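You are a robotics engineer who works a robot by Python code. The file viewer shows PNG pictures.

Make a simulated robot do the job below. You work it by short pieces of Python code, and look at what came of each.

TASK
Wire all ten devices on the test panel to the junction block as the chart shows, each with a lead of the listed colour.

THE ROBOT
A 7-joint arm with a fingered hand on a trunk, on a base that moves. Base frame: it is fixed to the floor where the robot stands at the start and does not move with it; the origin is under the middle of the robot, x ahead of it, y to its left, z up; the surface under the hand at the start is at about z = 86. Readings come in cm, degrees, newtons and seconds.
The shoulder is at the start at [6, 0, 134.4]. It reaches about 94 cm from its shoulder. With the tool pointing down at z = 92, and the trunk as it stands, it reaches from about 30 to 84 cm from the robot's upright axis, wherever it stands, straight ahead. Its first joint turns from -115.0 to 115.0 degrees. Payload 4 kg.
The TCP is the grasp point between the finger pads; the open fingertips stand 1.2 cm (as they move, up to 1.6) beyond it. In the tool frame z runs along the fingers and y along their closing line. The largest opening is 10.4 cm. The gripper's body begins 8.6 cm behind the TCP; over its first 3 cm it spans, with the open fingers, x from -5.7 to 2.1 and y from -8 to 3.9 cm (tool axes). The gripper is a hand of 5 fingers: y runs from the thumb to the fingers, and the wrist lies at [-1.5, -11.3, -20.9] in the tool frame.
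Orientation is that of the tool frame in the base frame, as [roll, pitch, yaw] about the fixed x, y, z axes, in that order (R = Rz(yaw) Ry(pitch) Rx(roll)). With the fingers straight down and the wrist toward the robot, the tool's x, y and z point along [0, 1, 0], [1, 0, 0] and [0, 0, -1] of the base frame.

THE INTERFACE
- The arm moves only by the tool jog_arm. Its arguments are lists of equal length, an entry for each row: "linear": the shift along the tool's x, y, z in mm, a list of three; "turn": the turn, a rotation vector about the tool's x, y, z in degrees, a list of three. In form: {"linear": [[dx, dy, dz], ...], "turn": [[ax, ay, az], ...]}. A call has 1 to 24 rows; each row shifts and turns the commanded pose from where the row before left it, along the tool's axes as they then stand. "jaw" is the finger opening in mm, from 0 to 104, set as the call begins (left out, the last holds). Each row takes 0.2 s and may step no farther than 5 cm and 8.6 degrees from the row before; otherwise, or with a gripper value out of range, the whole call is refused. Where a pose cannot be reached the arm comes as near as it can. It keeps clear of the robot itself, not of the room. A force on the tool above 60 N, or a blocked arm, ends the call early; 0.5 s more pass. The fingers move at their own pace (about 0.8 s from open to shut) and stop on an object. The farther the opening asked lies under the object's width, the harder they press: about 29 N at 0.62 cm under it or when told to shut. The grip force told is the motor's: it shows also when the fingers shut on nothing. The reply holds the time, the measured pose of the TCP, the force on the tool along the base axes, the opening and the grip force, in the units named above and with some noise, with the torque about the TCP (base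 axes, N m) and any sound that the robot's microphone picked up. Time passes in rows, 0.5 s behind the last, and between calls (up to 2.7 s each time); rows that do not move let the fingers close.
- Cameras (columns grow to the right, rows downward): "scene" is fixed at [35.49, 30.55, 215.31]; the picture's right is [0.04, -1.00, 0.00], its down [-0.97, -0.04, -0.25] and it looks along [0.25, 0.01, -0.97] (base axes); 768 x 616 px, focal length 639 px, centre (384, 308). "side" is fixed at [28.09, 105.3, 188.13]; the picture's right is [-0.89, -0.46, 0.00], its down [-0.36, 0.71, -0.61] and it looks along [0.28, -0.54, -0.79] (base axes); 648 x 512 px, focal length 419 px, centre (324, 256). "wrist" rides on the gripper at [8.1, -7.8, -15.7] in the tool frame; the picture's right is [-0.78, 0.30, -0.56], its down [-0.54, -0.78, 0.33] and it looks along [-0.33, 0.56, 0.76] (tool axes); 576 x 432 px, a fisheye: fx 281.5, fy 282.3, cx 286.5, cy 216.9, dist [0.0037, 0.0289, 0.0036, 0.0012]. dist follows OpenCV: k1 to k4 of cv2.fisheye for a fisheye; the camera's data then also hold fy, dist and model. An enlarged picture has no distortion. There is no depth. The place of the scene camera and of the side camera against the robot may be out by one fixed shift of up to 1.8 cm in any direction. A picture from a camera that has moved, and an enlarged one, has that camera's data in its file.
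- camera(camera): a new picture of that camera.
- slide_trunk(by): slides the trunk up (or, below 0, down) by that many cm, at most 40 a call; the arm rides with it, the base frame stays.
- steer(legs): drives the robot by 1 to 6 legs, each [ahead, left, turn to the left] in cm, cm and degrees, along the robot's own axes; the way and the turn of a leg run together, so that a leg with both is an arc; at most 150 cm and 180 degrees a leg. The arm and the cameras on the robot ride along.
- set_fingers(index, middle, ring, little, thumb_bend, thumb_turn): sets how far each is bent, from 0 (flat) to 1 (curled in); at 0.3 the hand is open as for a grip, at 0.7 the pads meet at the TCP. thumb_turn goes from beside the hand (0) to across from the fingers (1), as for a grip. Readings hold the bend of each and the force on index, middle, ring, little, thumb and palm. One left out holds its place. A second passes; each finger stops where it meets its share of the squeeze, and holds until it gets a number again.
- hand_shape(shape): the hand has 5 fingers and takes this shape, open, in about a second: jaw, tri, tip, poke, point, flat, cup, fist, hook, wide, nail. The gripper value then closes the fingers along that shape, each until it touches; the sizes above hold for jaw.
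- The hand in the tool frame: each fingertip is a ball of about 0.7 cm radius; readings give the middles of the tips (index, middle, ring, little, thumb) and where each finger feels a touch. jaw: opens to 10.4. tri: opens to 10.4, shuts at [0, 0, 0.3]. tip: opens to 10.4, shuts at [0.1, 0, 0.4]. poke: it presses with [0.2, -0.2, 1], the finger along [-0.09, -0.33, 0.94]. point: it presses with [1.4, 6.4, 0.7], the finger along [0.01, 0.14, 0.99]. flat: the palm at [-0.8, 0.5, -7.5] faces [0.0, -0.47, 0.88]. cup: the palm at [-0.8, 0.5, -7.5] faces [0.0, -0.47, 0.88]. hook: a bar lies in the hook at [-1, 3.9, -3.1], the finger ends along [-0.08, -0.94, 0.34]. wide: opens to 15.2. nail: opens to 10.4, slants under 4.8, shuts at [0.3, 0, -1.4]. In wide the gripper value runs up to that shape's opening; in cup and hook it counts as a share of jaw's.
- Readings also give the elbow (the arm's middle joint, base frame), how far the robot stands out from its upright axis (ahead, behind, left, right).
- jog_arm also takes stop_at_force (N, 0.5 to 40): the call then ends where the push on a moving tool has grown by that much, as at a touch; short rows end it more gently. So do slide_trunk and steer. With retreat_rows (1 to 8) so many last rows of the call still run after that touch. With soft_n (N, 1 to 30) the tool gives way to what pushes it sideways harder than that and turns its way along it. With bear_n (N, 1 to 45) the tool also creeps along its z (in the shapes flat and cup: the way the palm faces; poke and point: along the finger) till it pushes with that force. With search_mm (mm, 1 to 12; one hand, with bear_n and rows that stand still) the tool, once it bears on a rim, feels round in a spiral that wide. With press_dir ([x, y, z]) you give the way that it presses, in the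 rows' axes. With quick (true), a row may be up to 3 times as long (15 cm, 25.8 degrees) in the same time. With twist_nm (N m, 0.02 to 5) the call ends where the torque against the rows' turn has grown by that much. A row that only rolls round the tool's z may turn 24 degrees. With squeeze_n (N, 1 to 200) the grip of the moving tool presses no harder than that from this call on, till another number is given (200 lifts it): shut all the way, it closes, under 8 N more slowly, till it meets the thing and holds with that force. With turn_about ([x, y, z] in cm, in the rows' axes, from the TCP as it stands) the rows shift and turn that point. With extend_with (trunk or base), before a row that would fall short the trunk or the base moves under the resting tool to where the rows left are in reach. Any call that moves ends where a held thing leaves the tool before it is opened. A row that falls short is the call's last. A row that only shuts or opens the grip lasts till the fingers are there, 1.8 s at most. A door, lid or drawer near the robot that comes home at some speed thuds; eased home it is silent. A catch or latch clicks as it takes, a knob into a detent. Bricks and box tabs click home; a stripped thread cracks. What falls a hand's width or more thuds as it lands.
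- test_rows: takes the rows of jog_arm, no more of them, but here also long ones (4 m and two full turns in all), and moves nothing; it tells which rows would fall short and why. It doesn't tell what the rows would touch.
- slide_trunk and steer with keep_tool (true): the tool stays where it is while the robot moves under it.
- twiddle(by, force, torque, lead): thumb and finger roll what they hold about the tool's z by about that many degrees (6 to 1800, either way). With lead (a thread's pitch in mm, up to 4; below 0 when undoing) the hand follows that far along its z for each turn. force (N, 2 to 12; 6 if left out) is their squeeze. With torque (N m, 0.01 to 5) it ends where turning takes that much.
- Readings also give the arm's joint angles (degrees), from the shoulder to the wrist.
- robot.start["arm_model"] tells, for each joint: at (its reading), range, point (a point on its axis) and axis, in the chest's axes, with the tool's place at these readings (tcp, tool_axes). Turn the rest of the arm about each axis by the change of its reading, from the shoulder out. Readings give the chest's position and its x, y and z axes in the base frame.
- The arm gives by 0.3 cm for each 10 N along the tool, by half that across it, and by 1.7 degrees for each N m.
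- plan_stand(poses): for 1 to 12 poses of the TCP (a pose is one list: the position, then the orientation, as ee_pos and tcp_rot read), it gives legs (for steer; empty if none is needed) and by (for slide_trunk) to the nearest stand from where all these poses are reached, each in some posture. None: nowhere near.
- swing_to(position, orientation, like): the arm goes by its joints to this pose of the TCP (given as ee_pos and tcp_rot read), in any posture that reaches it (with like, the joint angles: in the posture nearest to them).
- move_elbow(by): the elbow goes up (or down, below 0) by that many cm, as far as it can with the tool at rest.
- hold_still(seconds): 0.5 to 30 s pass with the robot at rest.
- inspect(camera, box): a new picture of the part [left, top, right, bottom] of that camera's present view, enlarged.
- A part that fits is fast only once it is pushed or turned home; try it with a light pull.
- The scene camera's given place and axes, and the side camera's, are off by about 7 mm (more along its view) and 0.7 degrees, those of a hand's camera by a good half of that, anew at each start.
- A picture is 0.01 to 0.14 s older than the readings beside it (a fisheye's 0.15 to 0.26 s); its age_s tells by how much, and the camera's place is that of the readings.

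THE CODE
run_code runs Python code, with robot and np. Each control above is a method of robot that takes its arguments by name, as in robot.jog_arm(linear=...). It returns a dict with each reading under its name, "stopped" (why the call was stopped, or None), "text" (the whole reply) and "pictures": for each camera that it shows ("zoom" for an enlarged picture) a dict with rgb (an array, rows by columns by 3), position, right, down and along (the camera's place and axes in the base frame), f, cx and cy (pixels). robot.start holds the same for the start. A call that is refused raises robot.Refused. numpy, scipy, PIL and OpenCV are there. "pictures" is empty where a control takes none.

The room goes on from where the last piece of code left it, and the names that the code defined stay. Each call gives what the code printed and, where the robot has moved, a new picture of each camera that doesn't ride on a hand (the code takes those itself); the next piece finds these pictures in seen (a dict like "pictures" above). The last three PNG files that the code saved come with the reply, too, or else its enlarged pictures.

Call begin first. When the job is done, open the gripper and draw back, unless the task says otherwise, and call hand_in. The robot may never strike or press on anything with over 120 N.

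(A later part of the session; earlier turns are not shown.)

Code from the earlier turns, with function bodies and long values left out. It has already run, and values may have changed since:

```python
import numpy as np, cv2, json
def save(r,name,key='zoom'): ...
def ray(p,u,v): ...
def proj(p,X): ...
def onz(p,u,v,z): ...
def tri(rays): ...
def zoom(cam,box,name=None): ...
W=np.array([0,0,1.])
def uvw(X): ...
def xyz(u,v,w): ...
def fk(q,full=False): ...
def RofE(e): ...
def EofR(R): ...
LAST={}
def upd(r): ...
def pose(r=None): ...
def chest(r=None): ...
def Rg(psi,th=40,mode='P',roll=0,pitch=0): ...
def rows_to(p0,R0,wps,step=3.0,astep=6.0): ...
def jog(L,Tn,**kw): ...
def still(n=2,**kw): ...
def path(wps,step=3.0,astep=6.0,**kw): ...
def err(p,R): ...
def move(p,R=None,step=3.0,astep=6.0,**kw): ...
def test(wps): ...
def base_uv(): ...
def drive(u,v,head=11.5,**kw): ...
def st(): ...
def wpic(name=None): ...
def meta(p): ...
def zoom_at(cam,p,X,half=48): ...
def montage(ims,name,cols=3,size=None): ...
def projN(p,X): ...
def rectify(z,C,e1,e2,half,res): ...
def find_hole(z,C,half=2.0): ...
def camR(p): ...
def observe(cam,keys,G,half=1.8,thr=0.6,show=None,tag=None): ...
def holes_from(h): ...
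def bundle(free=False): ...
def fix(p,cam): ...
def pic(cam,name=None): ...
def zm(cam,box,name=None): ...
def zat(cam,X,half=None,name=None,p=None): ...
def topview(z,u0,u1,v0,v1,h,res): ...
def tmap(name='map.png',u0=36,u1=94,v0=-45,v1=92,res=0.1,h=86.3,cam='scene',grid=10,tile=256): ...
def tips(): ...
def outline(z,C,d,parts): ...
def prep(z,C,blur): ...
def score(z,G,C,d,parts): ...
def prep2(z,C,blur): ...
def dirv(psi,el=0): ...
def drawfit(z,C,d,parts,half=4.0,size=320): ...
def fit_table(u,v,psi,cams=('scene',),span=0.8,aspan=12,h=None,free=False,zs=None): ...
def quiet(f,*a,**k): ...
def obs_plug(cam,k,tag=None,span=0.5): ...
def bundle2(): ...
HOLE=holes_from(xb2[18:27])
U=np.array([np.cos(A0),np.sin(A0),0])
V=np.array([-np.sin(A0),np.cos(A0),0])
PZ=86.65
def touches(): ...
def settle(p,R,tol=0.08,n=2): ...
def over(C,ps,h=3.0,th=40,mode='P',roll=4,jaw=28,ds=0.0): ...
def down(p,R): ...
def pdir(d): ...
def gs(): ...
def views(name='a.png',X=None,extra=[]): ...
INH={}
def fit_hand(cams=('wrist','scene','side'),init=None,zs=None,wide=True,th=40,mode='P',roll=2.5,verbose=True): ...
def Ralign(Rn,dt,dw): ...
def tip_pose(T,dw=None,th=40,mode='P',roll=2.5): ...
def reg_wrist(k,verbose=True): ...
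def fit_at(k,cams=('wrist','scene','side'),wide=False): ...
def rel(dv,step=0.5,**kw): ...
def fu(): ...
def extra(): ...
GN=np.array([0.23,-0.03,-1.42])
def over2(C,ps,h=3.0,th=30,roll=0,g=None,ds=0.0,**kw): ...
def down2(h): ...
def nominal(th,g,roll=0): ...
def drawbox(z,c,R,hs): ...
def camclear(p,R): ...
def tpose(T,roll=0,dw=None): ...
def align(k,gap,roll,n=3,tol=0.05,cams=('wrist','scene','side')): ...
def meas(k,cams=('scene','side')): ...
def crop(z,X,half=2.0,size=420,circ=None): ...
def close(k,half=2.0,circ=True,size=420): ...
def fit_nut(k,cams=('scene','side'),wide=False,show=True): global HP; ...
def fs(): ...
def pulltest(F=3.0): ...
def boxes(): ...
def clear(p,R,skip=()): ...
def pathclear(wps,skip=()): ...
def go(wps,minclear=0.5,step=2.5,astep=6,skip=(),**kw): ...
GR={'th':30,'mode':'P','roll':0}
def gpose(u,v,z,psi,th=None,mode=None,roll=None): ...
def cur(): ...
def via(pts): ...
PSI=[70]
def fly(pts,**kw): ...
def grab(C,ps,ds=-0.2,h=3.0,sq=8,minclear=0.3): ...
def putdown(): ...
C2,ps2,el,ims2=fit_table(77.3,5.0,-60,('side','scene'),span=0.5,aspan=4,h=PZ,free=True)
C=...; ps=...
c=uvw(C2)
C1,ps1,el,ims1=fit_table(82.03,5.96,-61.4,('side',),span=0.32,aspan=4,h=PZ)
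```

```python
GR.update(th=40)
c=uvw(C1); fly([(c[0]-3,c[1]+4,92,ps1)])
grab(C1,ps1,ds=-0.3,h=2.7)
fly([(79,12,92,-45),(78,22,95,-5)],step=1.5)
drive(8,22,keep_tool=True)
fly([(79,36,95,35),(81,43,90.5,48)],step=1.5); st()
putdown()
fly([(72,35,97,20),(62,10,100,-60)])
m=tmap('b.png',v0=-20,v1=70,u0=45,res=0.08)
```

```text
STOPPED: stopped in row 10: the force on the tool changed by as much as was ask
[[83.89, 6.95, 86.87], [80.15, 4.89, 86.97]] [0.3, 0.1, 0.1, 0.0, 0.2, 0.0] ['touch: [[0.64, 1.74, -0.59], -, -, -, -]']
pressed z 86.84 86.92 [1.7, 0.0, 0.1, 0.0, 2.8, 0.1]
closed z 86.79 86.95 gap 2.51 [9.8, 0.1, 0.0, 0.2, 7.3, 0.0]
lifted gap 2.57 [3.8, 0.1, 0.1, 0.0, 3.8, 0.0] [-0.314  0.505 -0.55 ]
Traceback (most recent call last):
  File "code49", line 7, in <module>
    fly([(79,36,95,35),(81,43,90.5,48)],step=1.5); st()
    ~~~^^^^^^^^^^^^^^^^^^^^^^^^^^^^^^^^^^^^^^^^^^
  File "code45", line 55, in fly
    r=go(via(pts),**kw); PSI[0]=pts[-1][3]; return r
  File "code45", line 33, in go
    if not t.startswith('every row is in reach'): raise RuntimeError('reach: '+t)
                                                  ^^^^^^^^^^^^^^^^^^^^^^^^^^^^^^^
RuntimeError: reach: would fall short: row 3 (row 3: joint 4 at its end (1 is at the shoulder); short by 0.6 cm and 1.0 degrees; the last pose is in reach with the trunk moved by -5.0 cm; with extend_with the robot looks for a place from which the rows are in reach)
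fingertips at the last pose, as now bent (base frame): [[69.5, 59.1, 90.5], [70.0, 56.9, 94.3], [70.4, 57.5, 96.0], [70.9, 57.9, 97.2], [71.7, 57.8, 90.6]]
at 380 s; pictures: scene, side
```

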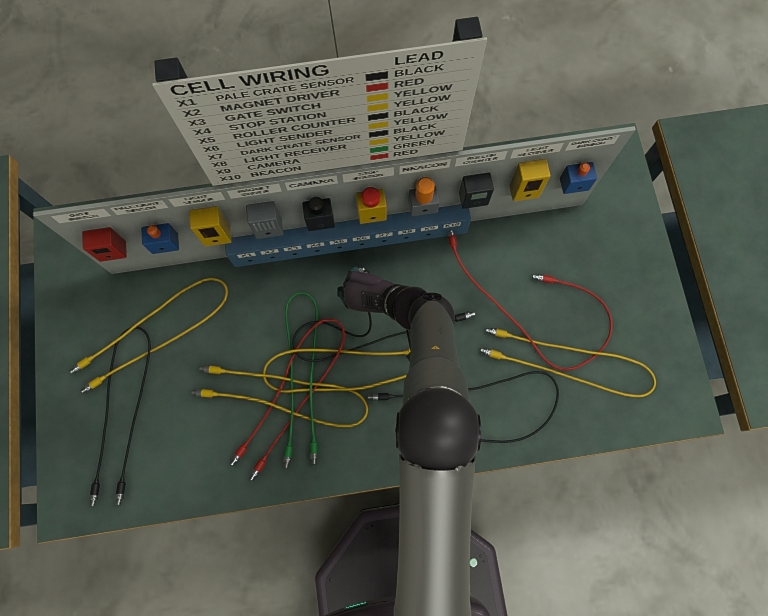

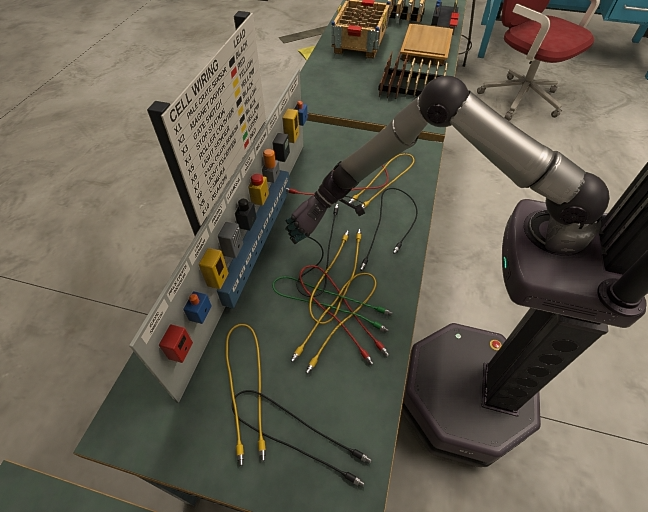

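```python
upd(robot.slide_trunk(by=-5,keep_tool=True)); drive(11,24,keep_tool=True); st()
fly([(79,36,95,35),(81,43,90.5,48)],step=1.5); st()
putdown()
fly([(72,35,97,20),(60,10,100,-60)])
m=tmap('b.png',v0=-20,v1=70,u0=45,res=0.08)
```

```text
tcp [79.015 21.97  93.79 ] rot [-179.8, 40.1, -172.9] q [11.8, 56.9, -3.3, 86.5, -91.0, -44.6, -6.0] F [0.1, -0.1, -0.2] w 1.03 base (array([10.85 , 23.911]), 11.6) elb [ 45.585  18.101 139.08 ]
tcp [81.781 43.896 89.59 ] rot [-179.4, 39.8, -119.8] q [-4.9, 82.1, -5.9, 39.0, -119.7, -76.5, 6.4] F [0.2, -0.4, -0.7] w 1.08 base (array([10.85 , 23.911]), 11.6) elb [ 51.267  27.194 124.67 ]
STOPPED: stopped in row 7: the force on the tool changed by as much as was aske
put at (array([81.131, 43.019, 86.932]), np.float64(48.05753495630338))
STOPPED: stopped in row 3: the held thing left the tool; the commanded pose is
at 399 s; pictures: scene, side, b.png
```

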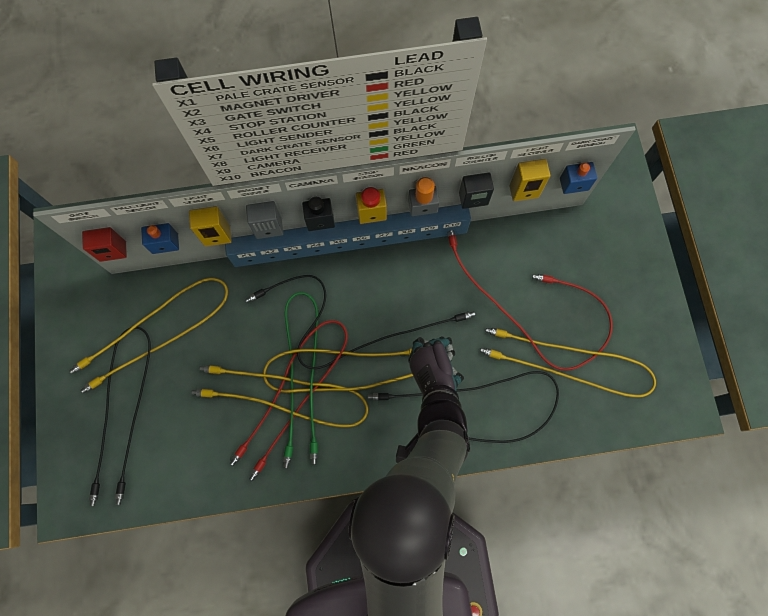

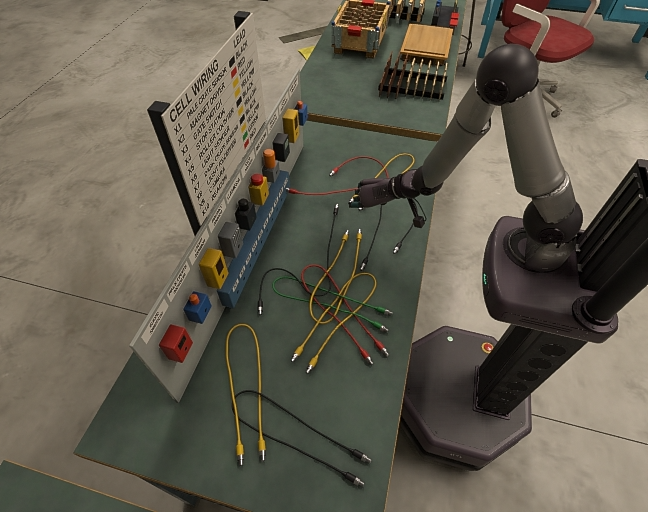

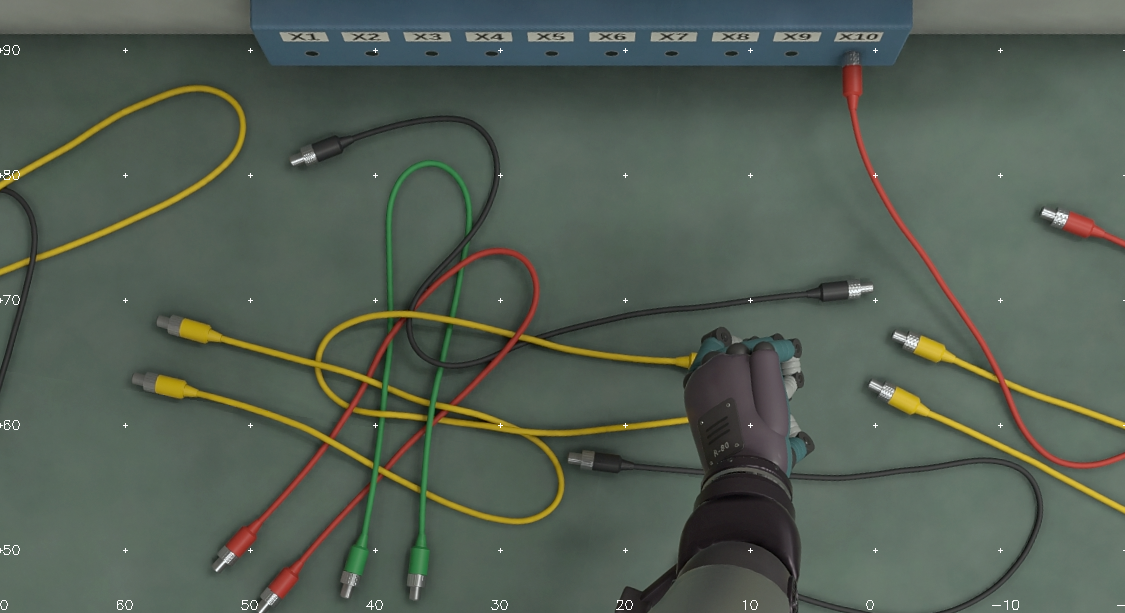

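```python
fly([(56,22,100,-60)])
C2,ps2,el,ims2=fit_table(70.6,3.3,-85,('side','scene'),span=0.5,aspan=8,h=PZ)
c=uvw(C2); fly([(c[0],c[1]+2,93,ps2)])
grab(C2,ps2,ds=0)
fly([(74,12,94,-45),(76,25,97,10),(74.5,40,95,55),(73.5,48,90.5,72)],step=1.5); st()
putdown()
fly([(68,40,98,40),(58,12,102,-60)])
m=tmap('b.png',v0=-20,v1=70,u0=42,res=0.08)
```

```text
plug [70.621  3.452 86.65 ] psi -83.5 el 0.0 score 0.45
STOPPED: stopped in row 11: the force on the tool changed by as much as was ask
[[72.76, 3.38, 86.85], [68.61, 3.02, 86.88]] [0.2, 0.1, 0.0, 0.1, 0.0, 0.0] []
pressed z 86.81 86.84 [2.6, 0.1, 0.1, 0.1, 1.9, 0.0]
closed z 86.83 87.02 gap 2.67 [9.2, 0.1, 0.0, 0.0, 7.6, 0.0]
lifted gap 2.64 [3.6, 0.0, 0.0, 0.0, 3.7, 0.0] [ 0.102 -0.491 -0.56 ]
tcp [73.922 48.933 89.62 ] rot [179.4, 39.9, -97.0] q [-6.3, 81.6, 6.8, 40.2, -139.6, -85.1, -0.7] F [0.3, -0.5, -0.2] w 1.06 base (array([10.85 , 23.911]), 11.6) elb [ 51.809  27.592 125.01 ]
STOPPED: stopped in row 7: the force on the tool changed by as much as was aske
put at (array([73.588, 47.916, 86.942]), np.float64(71.52729107435727))
at 436 s; pictures: scene, side, b.png
```

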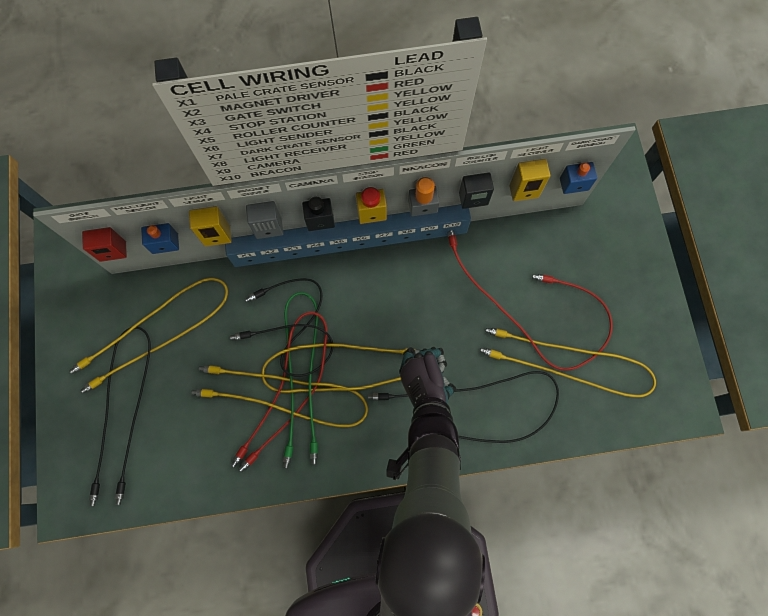

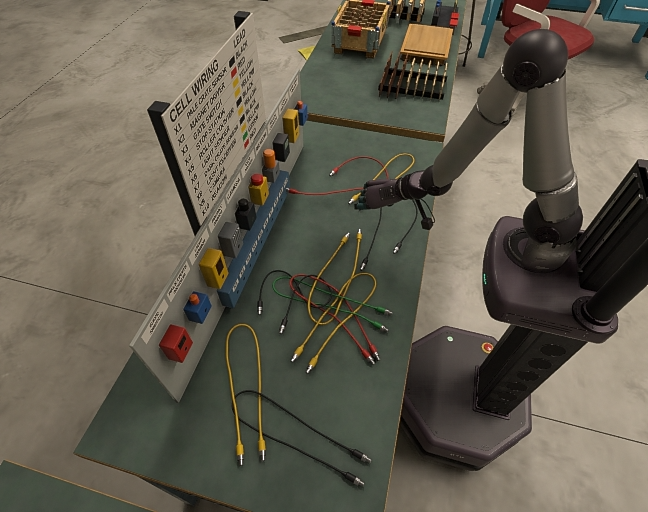

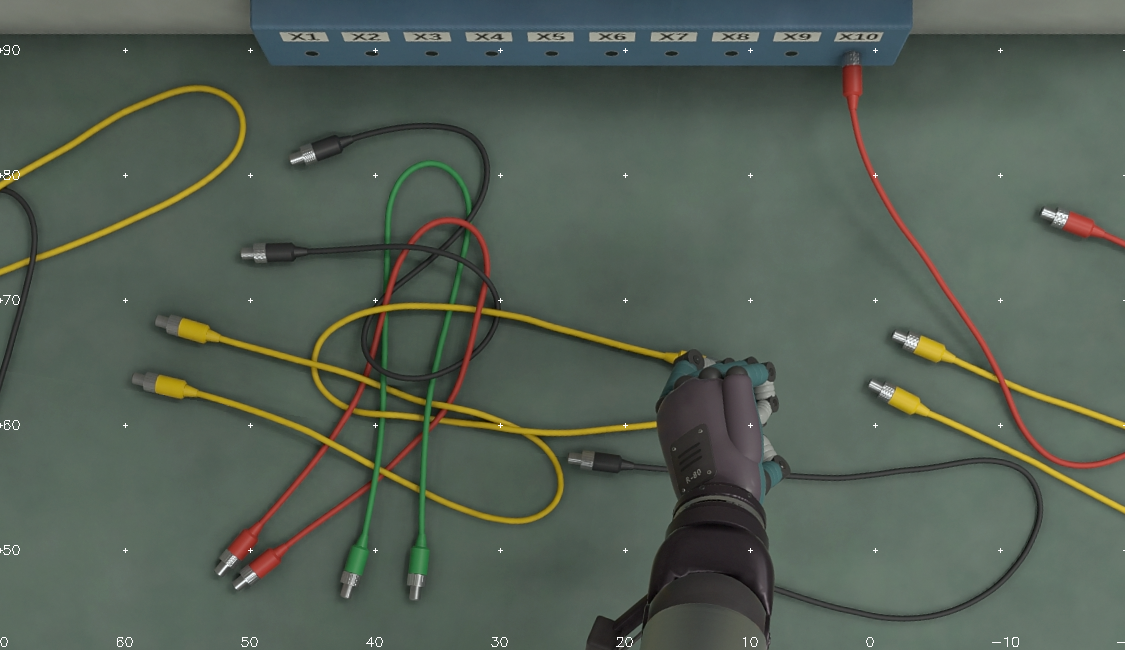

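```python
def heard(): return [l for l in LAST['text'].split('\n') if l.startswith('heard')]
def meas(k,cams=('scene','side'),wide=False):
    ims,s=quiet(fit_at,k,cams,wide); p,R=pose(); e=uvw(p+R@(INH['c']+INH['d']*3.18)-HOLE[k]); d=uvw(R@INH['d'])
    sc_=eval('['+[l for l in s.split('\n') if l.startswith('in hand')][-1].rsplit('[',1)[1])
    print('  tip-hole',e.round(2),'dir %.1f %.1f'%tuple(np.degrees(d[1:])),sc_); return e,np.degrees(d[1:]),sc_,ims
def turn_tip(k,gap,roll):
    p,R=tpose(HOLE[k]-U*gap,roll); c=clear(p,R)
    if c[0]<0.1: raise RuntimeError(f'too close {c}')
    move(p,R,step=0.5,astep=2); still(2)
def approach(k,roll,cams=('scene','side')):
    p,R=tpose(HOLE[k]-U*2.2,roll)
    print('final',clear(*tpose(HOLE[k]+U*1.4,roll)),camclear(*tpose(HOLE[k]+U*1.4,roll)))
    go([(p-U*3+W*0.7,R),(p,R)],step=1.2,astep=4,minclear=0.2); PSI[0]=0; still(3,jaw=0,squeeze_n=13)
    e,d,s,ims=meas(k,('wrist',)+tuple(c for c in cams if c!='wrist'),wide=True)
    print('  in hand',INH['c'],INH['d'],'F',fu()); return ims
def lineup(k,roll,cams=('scene','side')):
    for i in range(3):
        turn_tip(k,0.9,roll); e,d,s,ims=meas(k,cams)
        if np.abs(d).max()<1.8: break
    gap=0.35
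    for i in range(4):
        rel(-U*(e[0]+gap)-V*e[1]-W*e[2],step=0.2); still(2); e,d,s,ims=meas(k,cams)
        if np.hypot(e[1],e[2])<0.045: break
    return e,ims
def enter(k,e,cams=('scene','side')):
    "from a measured offset e: go in to 0.35 cm depth; False if the pin sits on the rim"
    if np.hypot(e[1],e[2])>0.02: rel(-V*e[1]*0.8-W*e[2]*0.8)
    s=e[0]
    while s<0.34:
        ds=min(0.12,0.36-s) if s>-0.1 else -0.06-s
        rel(U*ds,step=0.06); still(2); s+=ds; f=fu()
        if f[0]<-1.3 and s<0.3: print('  rim at %.2f'%s,f); return False,s
    print('  entered %.2f'%s,f); return f[0]>-2.2,s
def home(k,sq=13.5,fmax=17,smax=2.6):
    still(2,jaw=0,squeeze_n=sq); s=0; log=[]; snap=False
    while s<smax:
        r=rel(U*0.15,step=0.05); h=heard(); st_=r['stopped']; still(2); h+=heard(); s+=0.15; f=fu(); t=tips()
        log.append('%.1f/%.1f/%.1f'%tuple(f))
        if h: print('  ',h,'at %.2f'%s)
        if any('snap' in x for x in h): snap=True; break
        if st_ or f[0]<-fmax or np.hypot(f[1],f[2])>4.5: break
    print('  push',' '.join(log)); fs(); return snap
def letgo():
    f,x=pulltest(2.5); print('  pull %.1f'%f,x)
    still(2,jaw=0,squeeze_n=4); still(3,jaw=24); print('  open',LAST['finger forces'])
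    rel(W*1.5-U*0.7,step=0.4,stop_at_force=5); rel(W*2.5-U*7,step=1.5); still(1,jaw=27)
C,ps,el,ims=fit_table(49.06,36.5,174,('side','scene'),span=0.5,aspan=4,h=PZ)
drive(10,10)
GR.update(mode='P',th=31)
go([gpose(58,15,100,120)]); PSI[0]=120; st()
fly([(50,35,95,174)]); st()
print(test(via([(49,36.5,86.8,174),(55,30,97,140),(68,18,97,60),(82,7,92,0),(86,7,91.5,0)])))
montage(ims,'a.png',2)
```

```text
plug [49.128 36.47  86.65 ] psi 173.9 el 0.0 score 0.48
tcp [57.765 15.474 98.88 ] rot [179.7, -30.9, 131.8] q [66.8, 72.6, 70.2, 111.6, -38.8, 27.8, -10.7] F [0.3, -0.6, 0.5] w 2.8 base (array([9.914, 9.846]), 11.5) elb [ 29.184 -20.752 130.51 ]
tcp [49.381 35.063 93.5  ] rot [-179.7, -31.3, -174.5] q [30.3, 87.4, 72.7, 96.5, -41.1, 51.5, -32.0] F [-0.1, -0.8, 0.1] w 2.8 base (array([9.914, 9.846]), 11.5) elb [ 46.332  -7.754 121.06 ]
every row is in reach
fingertips at the last pose, as now bent (base frame): [[83.3, 22.5, 91.5], [80.3, 24.3, 93.7], [78.4, 24.3, 93.7], [77.1, 24.3, 93.6], [82.4, 26.6, 91.6]]
at 444 s; pictures: scene, side, a.png
```

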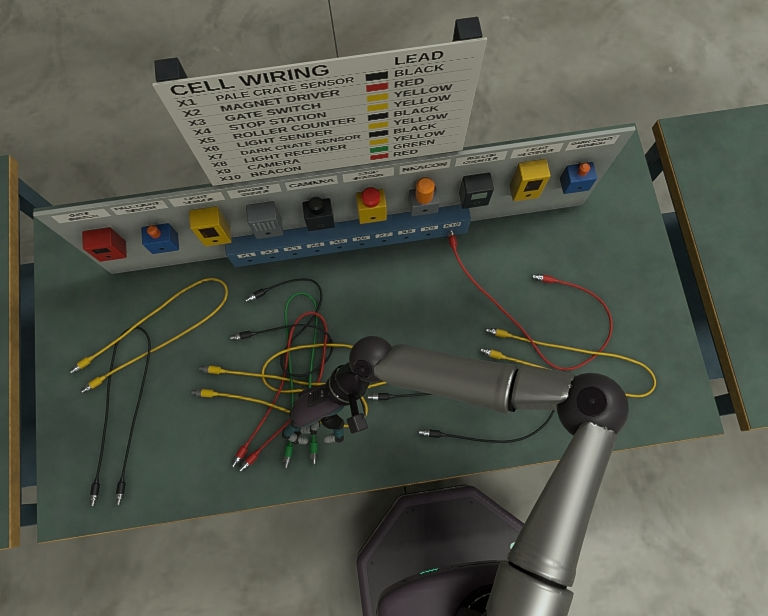

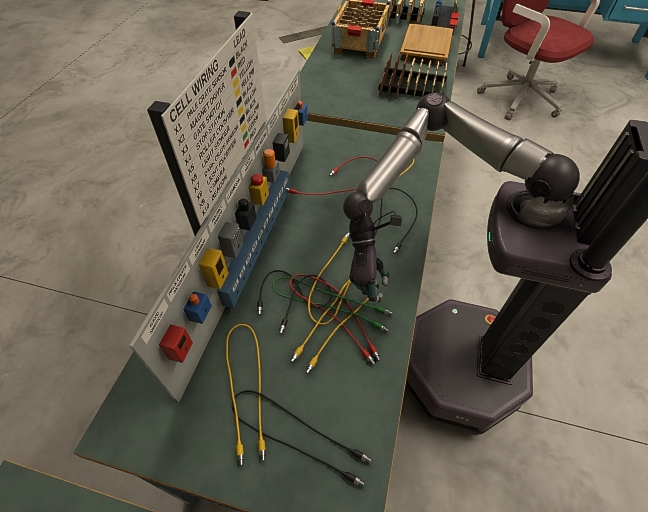

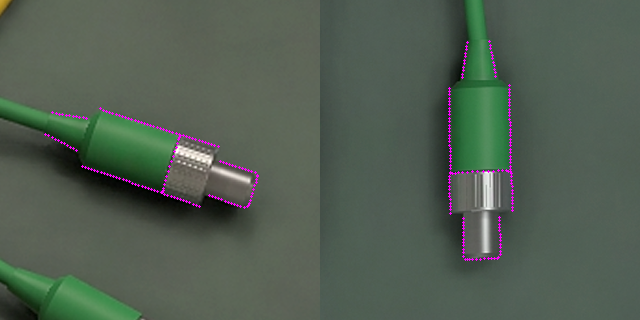

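```python
grab(C,ps)
still(2,jaw=0,squeeze_n=12)
fly([(52,33,96,150),(60,25,101,100),(68,17,99,50)],step=1.2,astep=4); fs(); st()
m=tmap('b.png',v0=-20,v1=70,u0=42,res=0.08)
```

```text
STOPPED: stopped in row 4: the force on the tool changed by as much as was aske
[[49.65, 38.65, 87.55], [49.31, 34.46, 87.59]] [0.1, 0.1, 0.0, 0.0, 0.0, 0.1] []
pressed z 87.14 87.18 [0.0, 0.0, 0.0, 0.0, 0.1, 0.0]
closed z 87.22 87.31 gap 2.33 [9.4, 0.1, 0.0, 0.0, 8.8, 0.1]
lifted gap 2.31 [6.9, 0.0, 0.0, 0.0, 7.1, 0.0] [ 0.366  0.189 -0.13 ]
STOPPED: stopped in row 20: the held thing left the tool; the commanded pose is now the measured one
Traceback (most recent call last):
  File "code53", line 4, in <module>
    fly([(52,33,96,150),(60,25,101,100),(68,17,99,50)],step=1.2,astep=4); fs(); st()
    ~~~^^^^^^^^^^^^^^^^^^^^^^^^^^^^^^^^^^^^^^^^^^^^^^^^^^^^^^^^^^^^^^^^^
  File "code45", line 55, in fly
    r=go(via(pts),**kw); PSI[0]=pts[-1][3]; return r
  File "code45", line 35, in go
    if r['stopped']: raise RuntimeError('stopped '+r['stopped'])
                     ^^^^^^^^^^^^^^^^^^^^^^^^^^^^^^^^^^^^^^^^^^^
RuntimeError: stopped stopped in row 20: the held thing left the tool; the commanded pose is now the measured one
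at 459 s; pictures: scene, side
```

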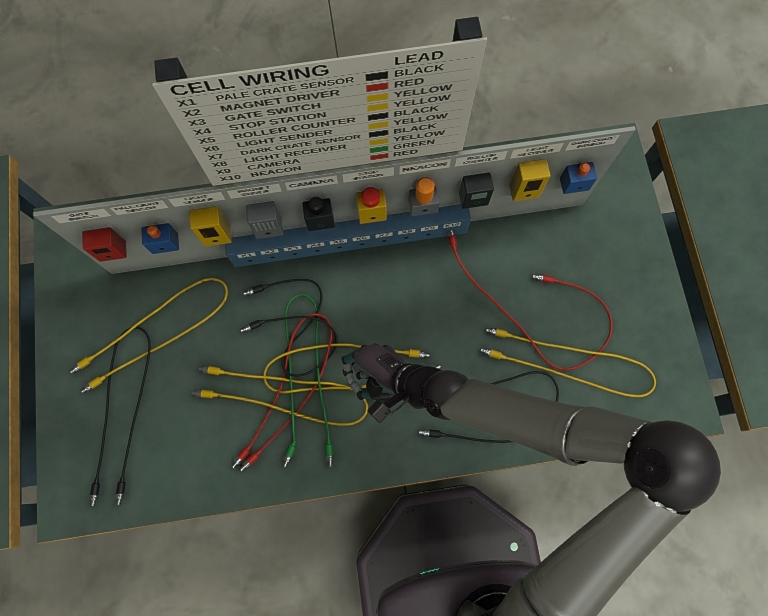

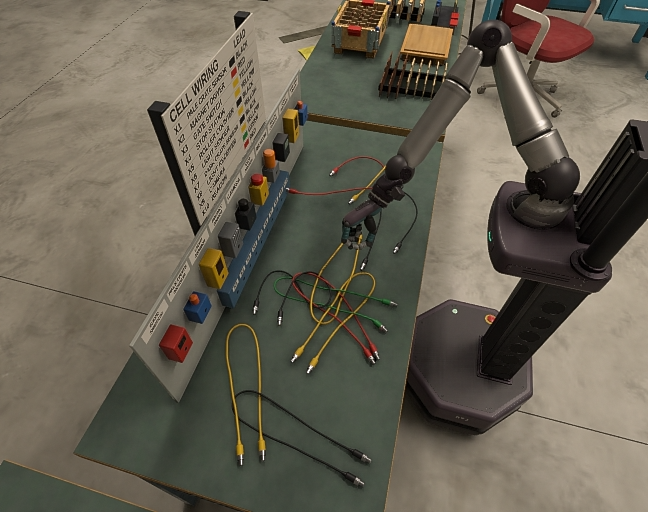

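```python
def tipz(): t=tips(); return (t[0][2]+t[4][2])/2
def grab(C,ps,ds=-0.2,h=3.0,sq=8,minclear=0.3,cams=('wrist','scene','side')):
    c=uvw(C+dirv(ps)*ds); ps+=360*round((PSI[0]-ps)/360)
    cl=clear(*gpose(c[0],c[1],86.8,ps))
    if cl[0]<minclear: raise RuntimeError(f'grasp too close {cl}')
    fly([(c[0],c[1],87+h,ps)],minclear=minclear,step=1.5)
    r=rel(-W*(tipz()-87.35),step=0.6,stop_at_force=5)
    for i in range(5):
        r=still(4,bear_n=3,press_dir=pdir(-W))
        if tipz()<86.95 and (r['finger forces'][0]>0.8 or r['finger forces'][4]>0.8): break
    t=tips(); print('pressed z',t[0][2].round(2),t[4][2].round(2),r['finger forces'],i,'off',(cur()[0]-c)[:2].round(2))
    if tipz()>87.02: print(touches()); raise RuntimeError('too high')
    r=still(6,bear_n=3,press_dir=pdir(-W),jaw=0,squeeze_n=sq); t=tips(); print('closed z',t[0][2].round(2),t[4][2].round(2),'gap %.2f'%np.linalg.norm(t[0]-t[4]),r['finger forces'])
    r=rel(W*1.8,step=0.6); still(2); t=tips(); print('lifted gap %.2f'%np.linalg.norm(t[0]-t[4]),LAST['finger forces'],fu())
    Rn=Rg(0,GR['th'],GR['mode'],GR['roll']); INH['c']=GN+Rn.T@(U*-ds-W*0.1); INH['d']=Rn.T@U
    if LAST['finger forces'][0]<1.5 or LAST['finger forces'][4]<1.5: raise RuntimeError('not held')
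    ims,s=quiet(fit_hand,cams,init=(INH['c'],INH['d']),wide=False); p,R=pose(); m=(t[0]+t[4])/2
    off=uvw(p+R@INH['c'])[2]-m[2]; print('plug axis above tips %.2f'%off,s.strip().split('tip')[1][24:])
    return ims
still(3,jaw=27); PSI[0]=110
fly([(56,10,102,120)])
C,ps,el,ims=fit_table(48.3,33.3,182,('side','scene'),span=0.8,aspan=12,h=PZ)
m=tmap('b.png',v0=0,v1=70,u0=40,res=0.08); montage(ims,'a.png',2)
```

```text
plug [48.962 32.907 86.65 ] psi 196.3 el 0.0 score 0.01
at 463 s; pictures: scene, side, b.png, a.png
```

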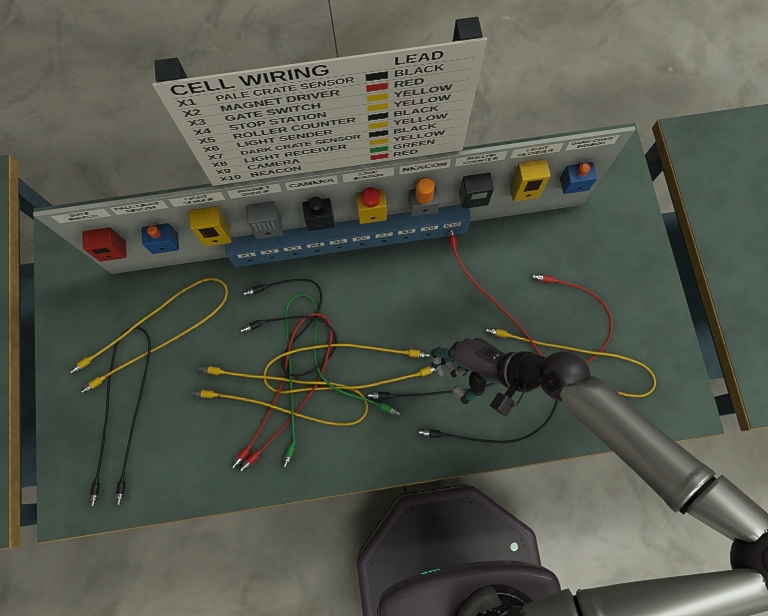

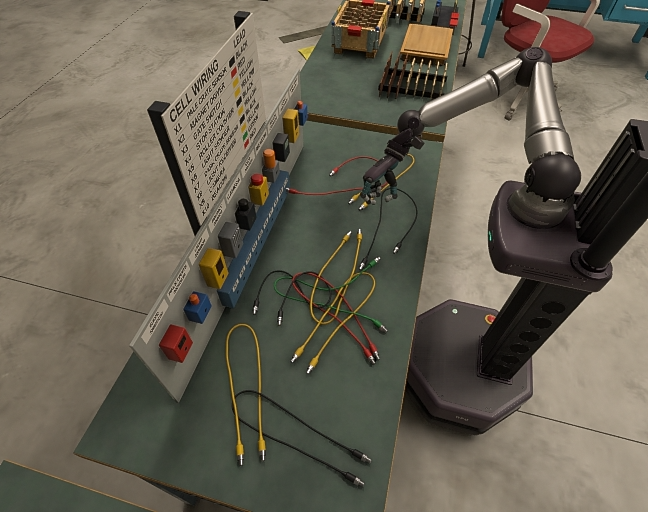

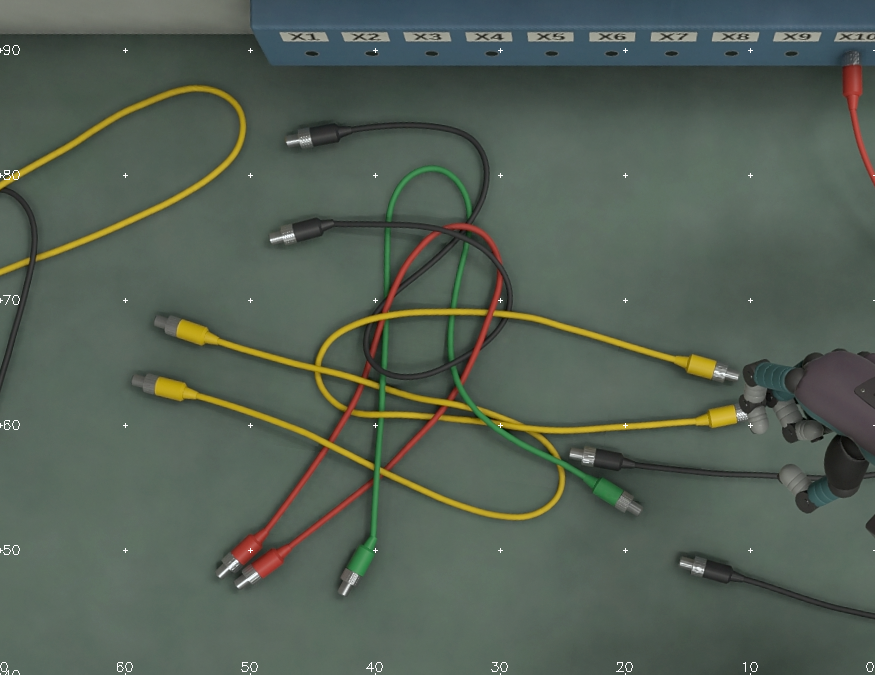

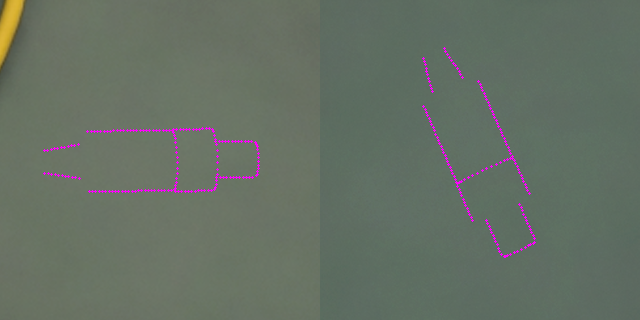

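```python
C,ps,el,ims=fit_table(54.6,21.3,-121,('side','scene'),span=0.5,aspan=8,h=PZ)
drive(10,22)
GR.update(mode='N',th=38)
go([gpose(55,15,99,-70)]); PSI[0]=-70
c=uvw(C); fly([(c[0],c[1],94,ps)]); still(3,jaw=20); st()
ims+=grab(C,ps,ds=0.6)
montage(ims,'a.png',5,(256,256))
```

```text
plug [54.699 21.474 86.65 ] psi -121.8 el 0.0 score 0.42
tcp [54.235 20.499 93.1  ] rot [-180.0, 38.3, 70.1] q [-41.0, 49.7, -20.9, 113.4, 122.5, -42.5, -84.2] F [0.6, 0.8, 0.1] w 1.97 base (array([10.188, 21.71 ]), 11.3) elb [ 36.288  39.29  142.64 ]
pressed z 86.91 86.96 [1.1, 0.1, 0.0, 0.1, 0.0, 0.1] 3 off [-0.23 -0.13]
closed z 86.72 86.94 gap 2.49 [9.3, 0.1, 0.0, 0.0, 7.8, 0.0]
lifted gap 2.49 [5.1, 0.0, 0.1, 0.0, 5.1, 0.0] [ 0.041 -0.049 -0.4  ]
plug axis above tips -0.03 psi -114.0 el -5.6 [0.36, 0.27, 0.14]
at 483 s; pictures: scene, side, a.png
```

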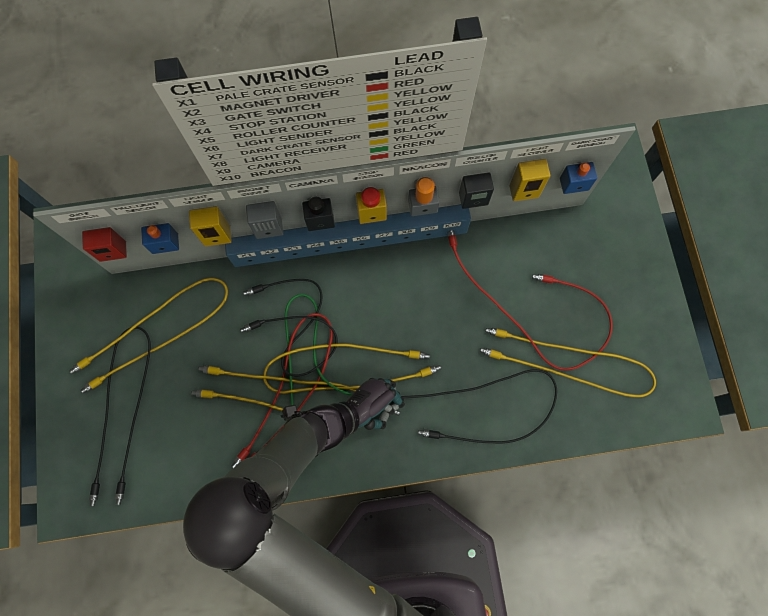

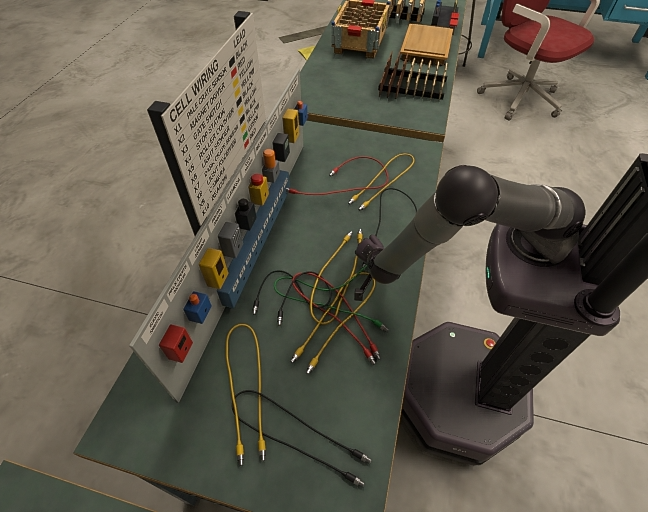

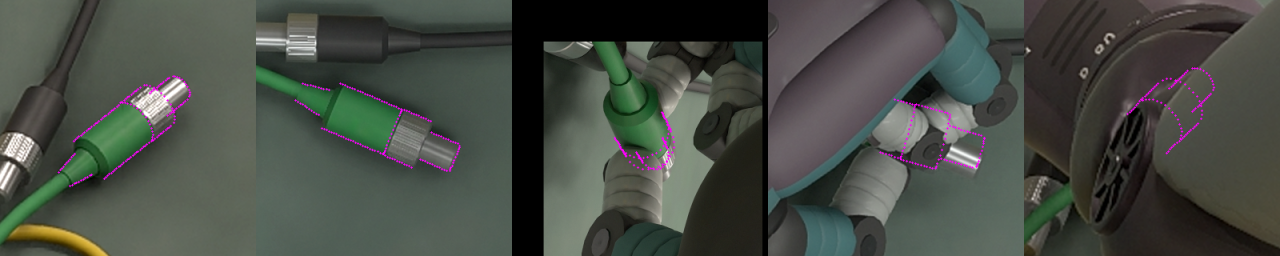

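```python
fly([(58,18,92,-105),(68,14,92,-70),(77.5,11,90.5,-45)],step=1.0,astep=4); fs()
putdown()
fly([(66,8,98,-50),(52,0,102,-50)])
m=tmap('b.png',v0=-10,v1=70,u0=40,res=0.08)
```

```text
F [-0.42   1.415  0.4  ] ff 4.9 4.9 0.1 shear 1.79 -0.22 tcp [78.15 10.26 89.71] []
STOPPED: stopped in row 8: the force on the tool changed by as much as was aske
put at (array([77.535, 10.937, 86.994]), np.float64(-45.195746106354996))
at 500 s; pictures: scene, side, b.png
```

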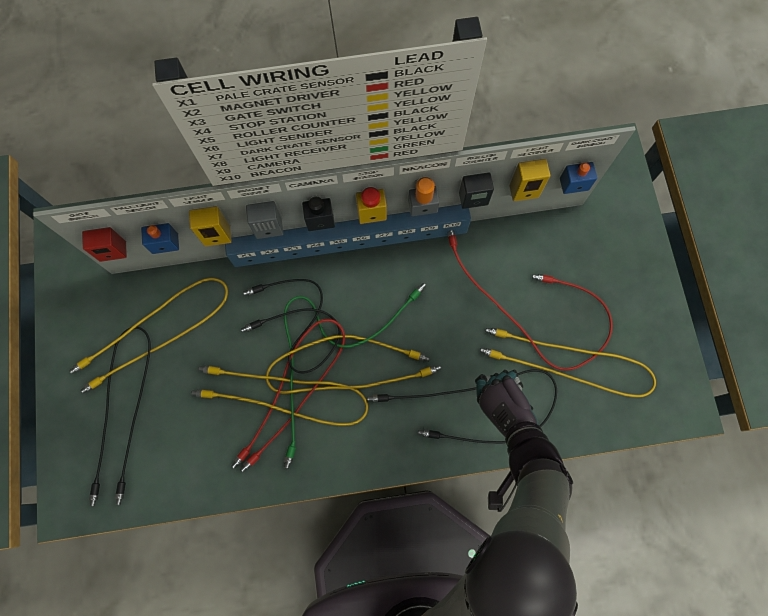

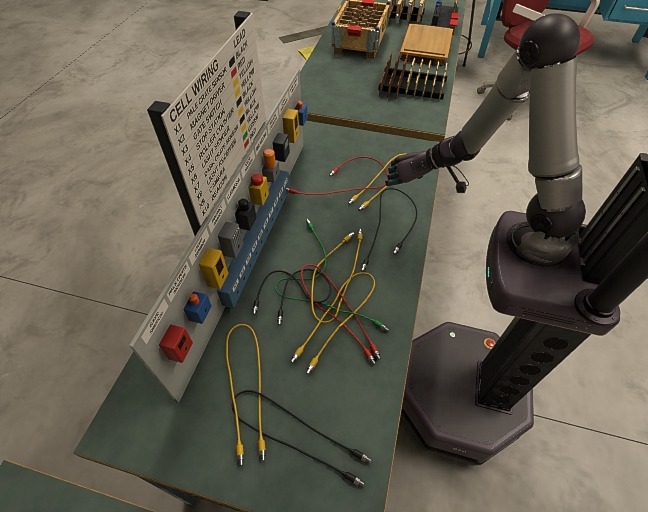

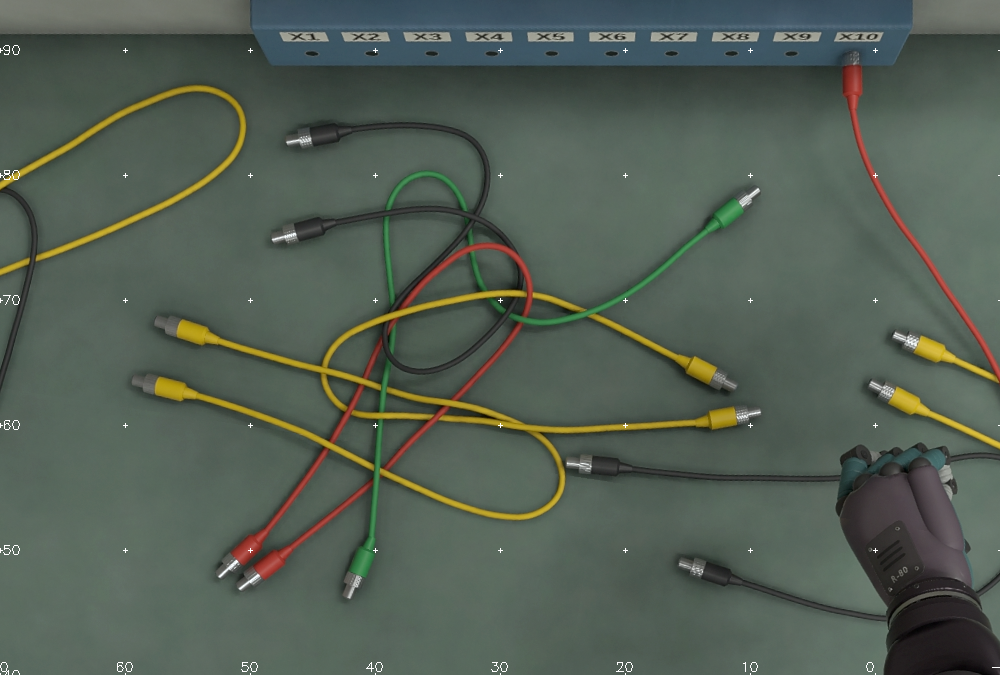

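```python
C,ps,el,ims=fit_table(77,11.7,-52,('side','scene'),span=0.5,aspan=8,h=PZ)
GR.update(mode='P',th=32)
go([gpose(66,8,99,60),gpose(68,10,97,10)]); PSI[0]=10
c=uvw(C); fly([(c[0]-1,c[1],93,ps)]); st()
ims+=grab(C,ps)
still(2,jaw=0,squeeze_n=12)
fly([(77,6,95,-55),(76,-3,96,-55)],step=0.8); fs()
fly([(77,5,95,-25)],step=0.8); fs()
montage(ims,'a.png',5,(256,256))
```

```text
plug [76.816 11.929 86.65 ] psi -48.7 el 0.0 score 0.35
tcp [76.264 11.307 91.85 ] rot [-179.9, -32.1, -37.3] q [-35.3, 99.7, -86.7, 57.3, 48.6, 77.6, 135.9] F [-0.1, 0.6, 0.0] w 2.67 base (array([10.178, 21.712]), 11.3) elb [ 44.749  41.666 113.67 ]
pressed z 86.75 86.97 [1.0, 0.0, 0.2, 0.0, 1.6, 0.0] 1 off [-0.07 -0.08]
closed z 86.76 86.81 gap 2.48 [6.6, 0.0, 0.0, 0.0, 7.1, 0.1]
lifted gap 2.49 [5.4, 0.0, 0.1, 0.0, 5.2, 0.1] [-0.02  -0.047  0.08 ]
plug axis above tips -0.29 psi -49.5 el -2.2 [0.51, 0.24, 0.2]
F [-0.637  1.358 -0.3  ] ff 6.3 6.2 0.0 shear -2.02 -0.09 tcp [76.381 -3.293 94.53 ] []
F [ 0.175 -0.139 -0.1  ] ff 6.2 6.2 0.1 shear -0.72 -0.29 tcp [77.492  4.596 93.87 ] []
at 526 s; pictures: scene, side, a.png
```

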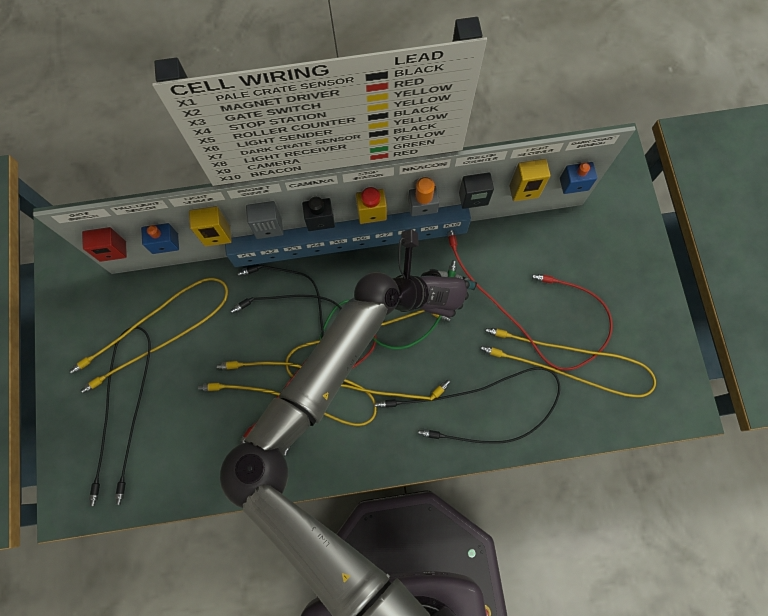

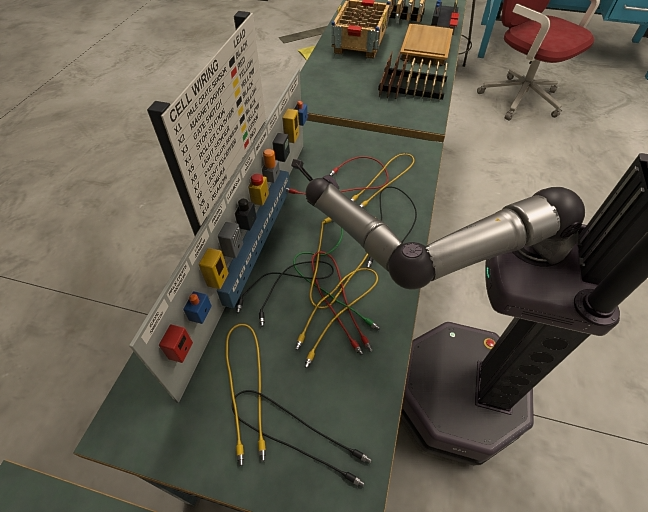

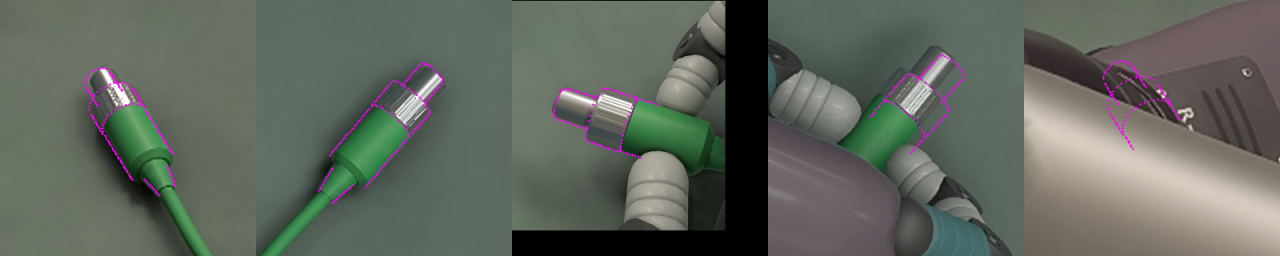

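```python
fly([(78,7.5,94,0)],step=0.8)
drive(10,10,keep_tool=True); st()
r=upd(robot.move_elbow(by=25)); st(); print(extra())
for roll in (0,5,10,-5): print(roll,clear(*tpose(HOLE['X9']+U*1.4,roll)),camclear(*tpose(HOLE['X9']+U*1.4,roll)))
ims=fit_hand(init=(INH['c'],INH['d']))
montage(ims,'a.png',3)
```

```text
tcp [78.505  7.643 92.56 ] rot [-179.9, -32.3, 11.8] q [-51.2, 88.2, -72.2, 85.4, 55.9, 30.6, 88.1] F [-0.6, -0.2, 0.0] w 0.9 base (array([10.125, 10.415]), 11.5) elb [ 38.269  37.08  120.24 ]
tcp [78.503  7.634 92.56 ] rot [-179.8, -32.2, 11.7] q [-23.3, 60.0, -19.2, 85.3, -59.9, 32.2, 167.8] F [-0.7, 0.2, -0.9] w 0.78 base (array([10.127, 10.425]), 11.5) elb [ 43.908  21.872 136.89 ]
['out of reach, approached as far as the arm can: row 1']
0 (0.3, 'inD', 'plugX10') cam: gap to face 1.6, v 13.5..17.7, z 107.0..110.3
5 (-0.0, 'inD', 'plugX10') cam: gap to face 1.6, v 12.0..16.1, z 107.7..110.9
10 (-0.3, 'inD', 'plugX10') cam: gap to face 1.6, v 10.4..14.5, z 108.3..111.4
-5 (0.6, 'inD', 'plugX10') cam: gap to face 1.6, v 15.0..19.1, z 106.1..109.6
in hand c [ 0.32  -0.342 -1.266] d [0.872 0.045 0.488] tip [81.271  7.831 93.968] psi -2.5 el 3.0 [0.49, 0.35, 0.5]
at 534 s; pictures: scene, side, a.png
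```

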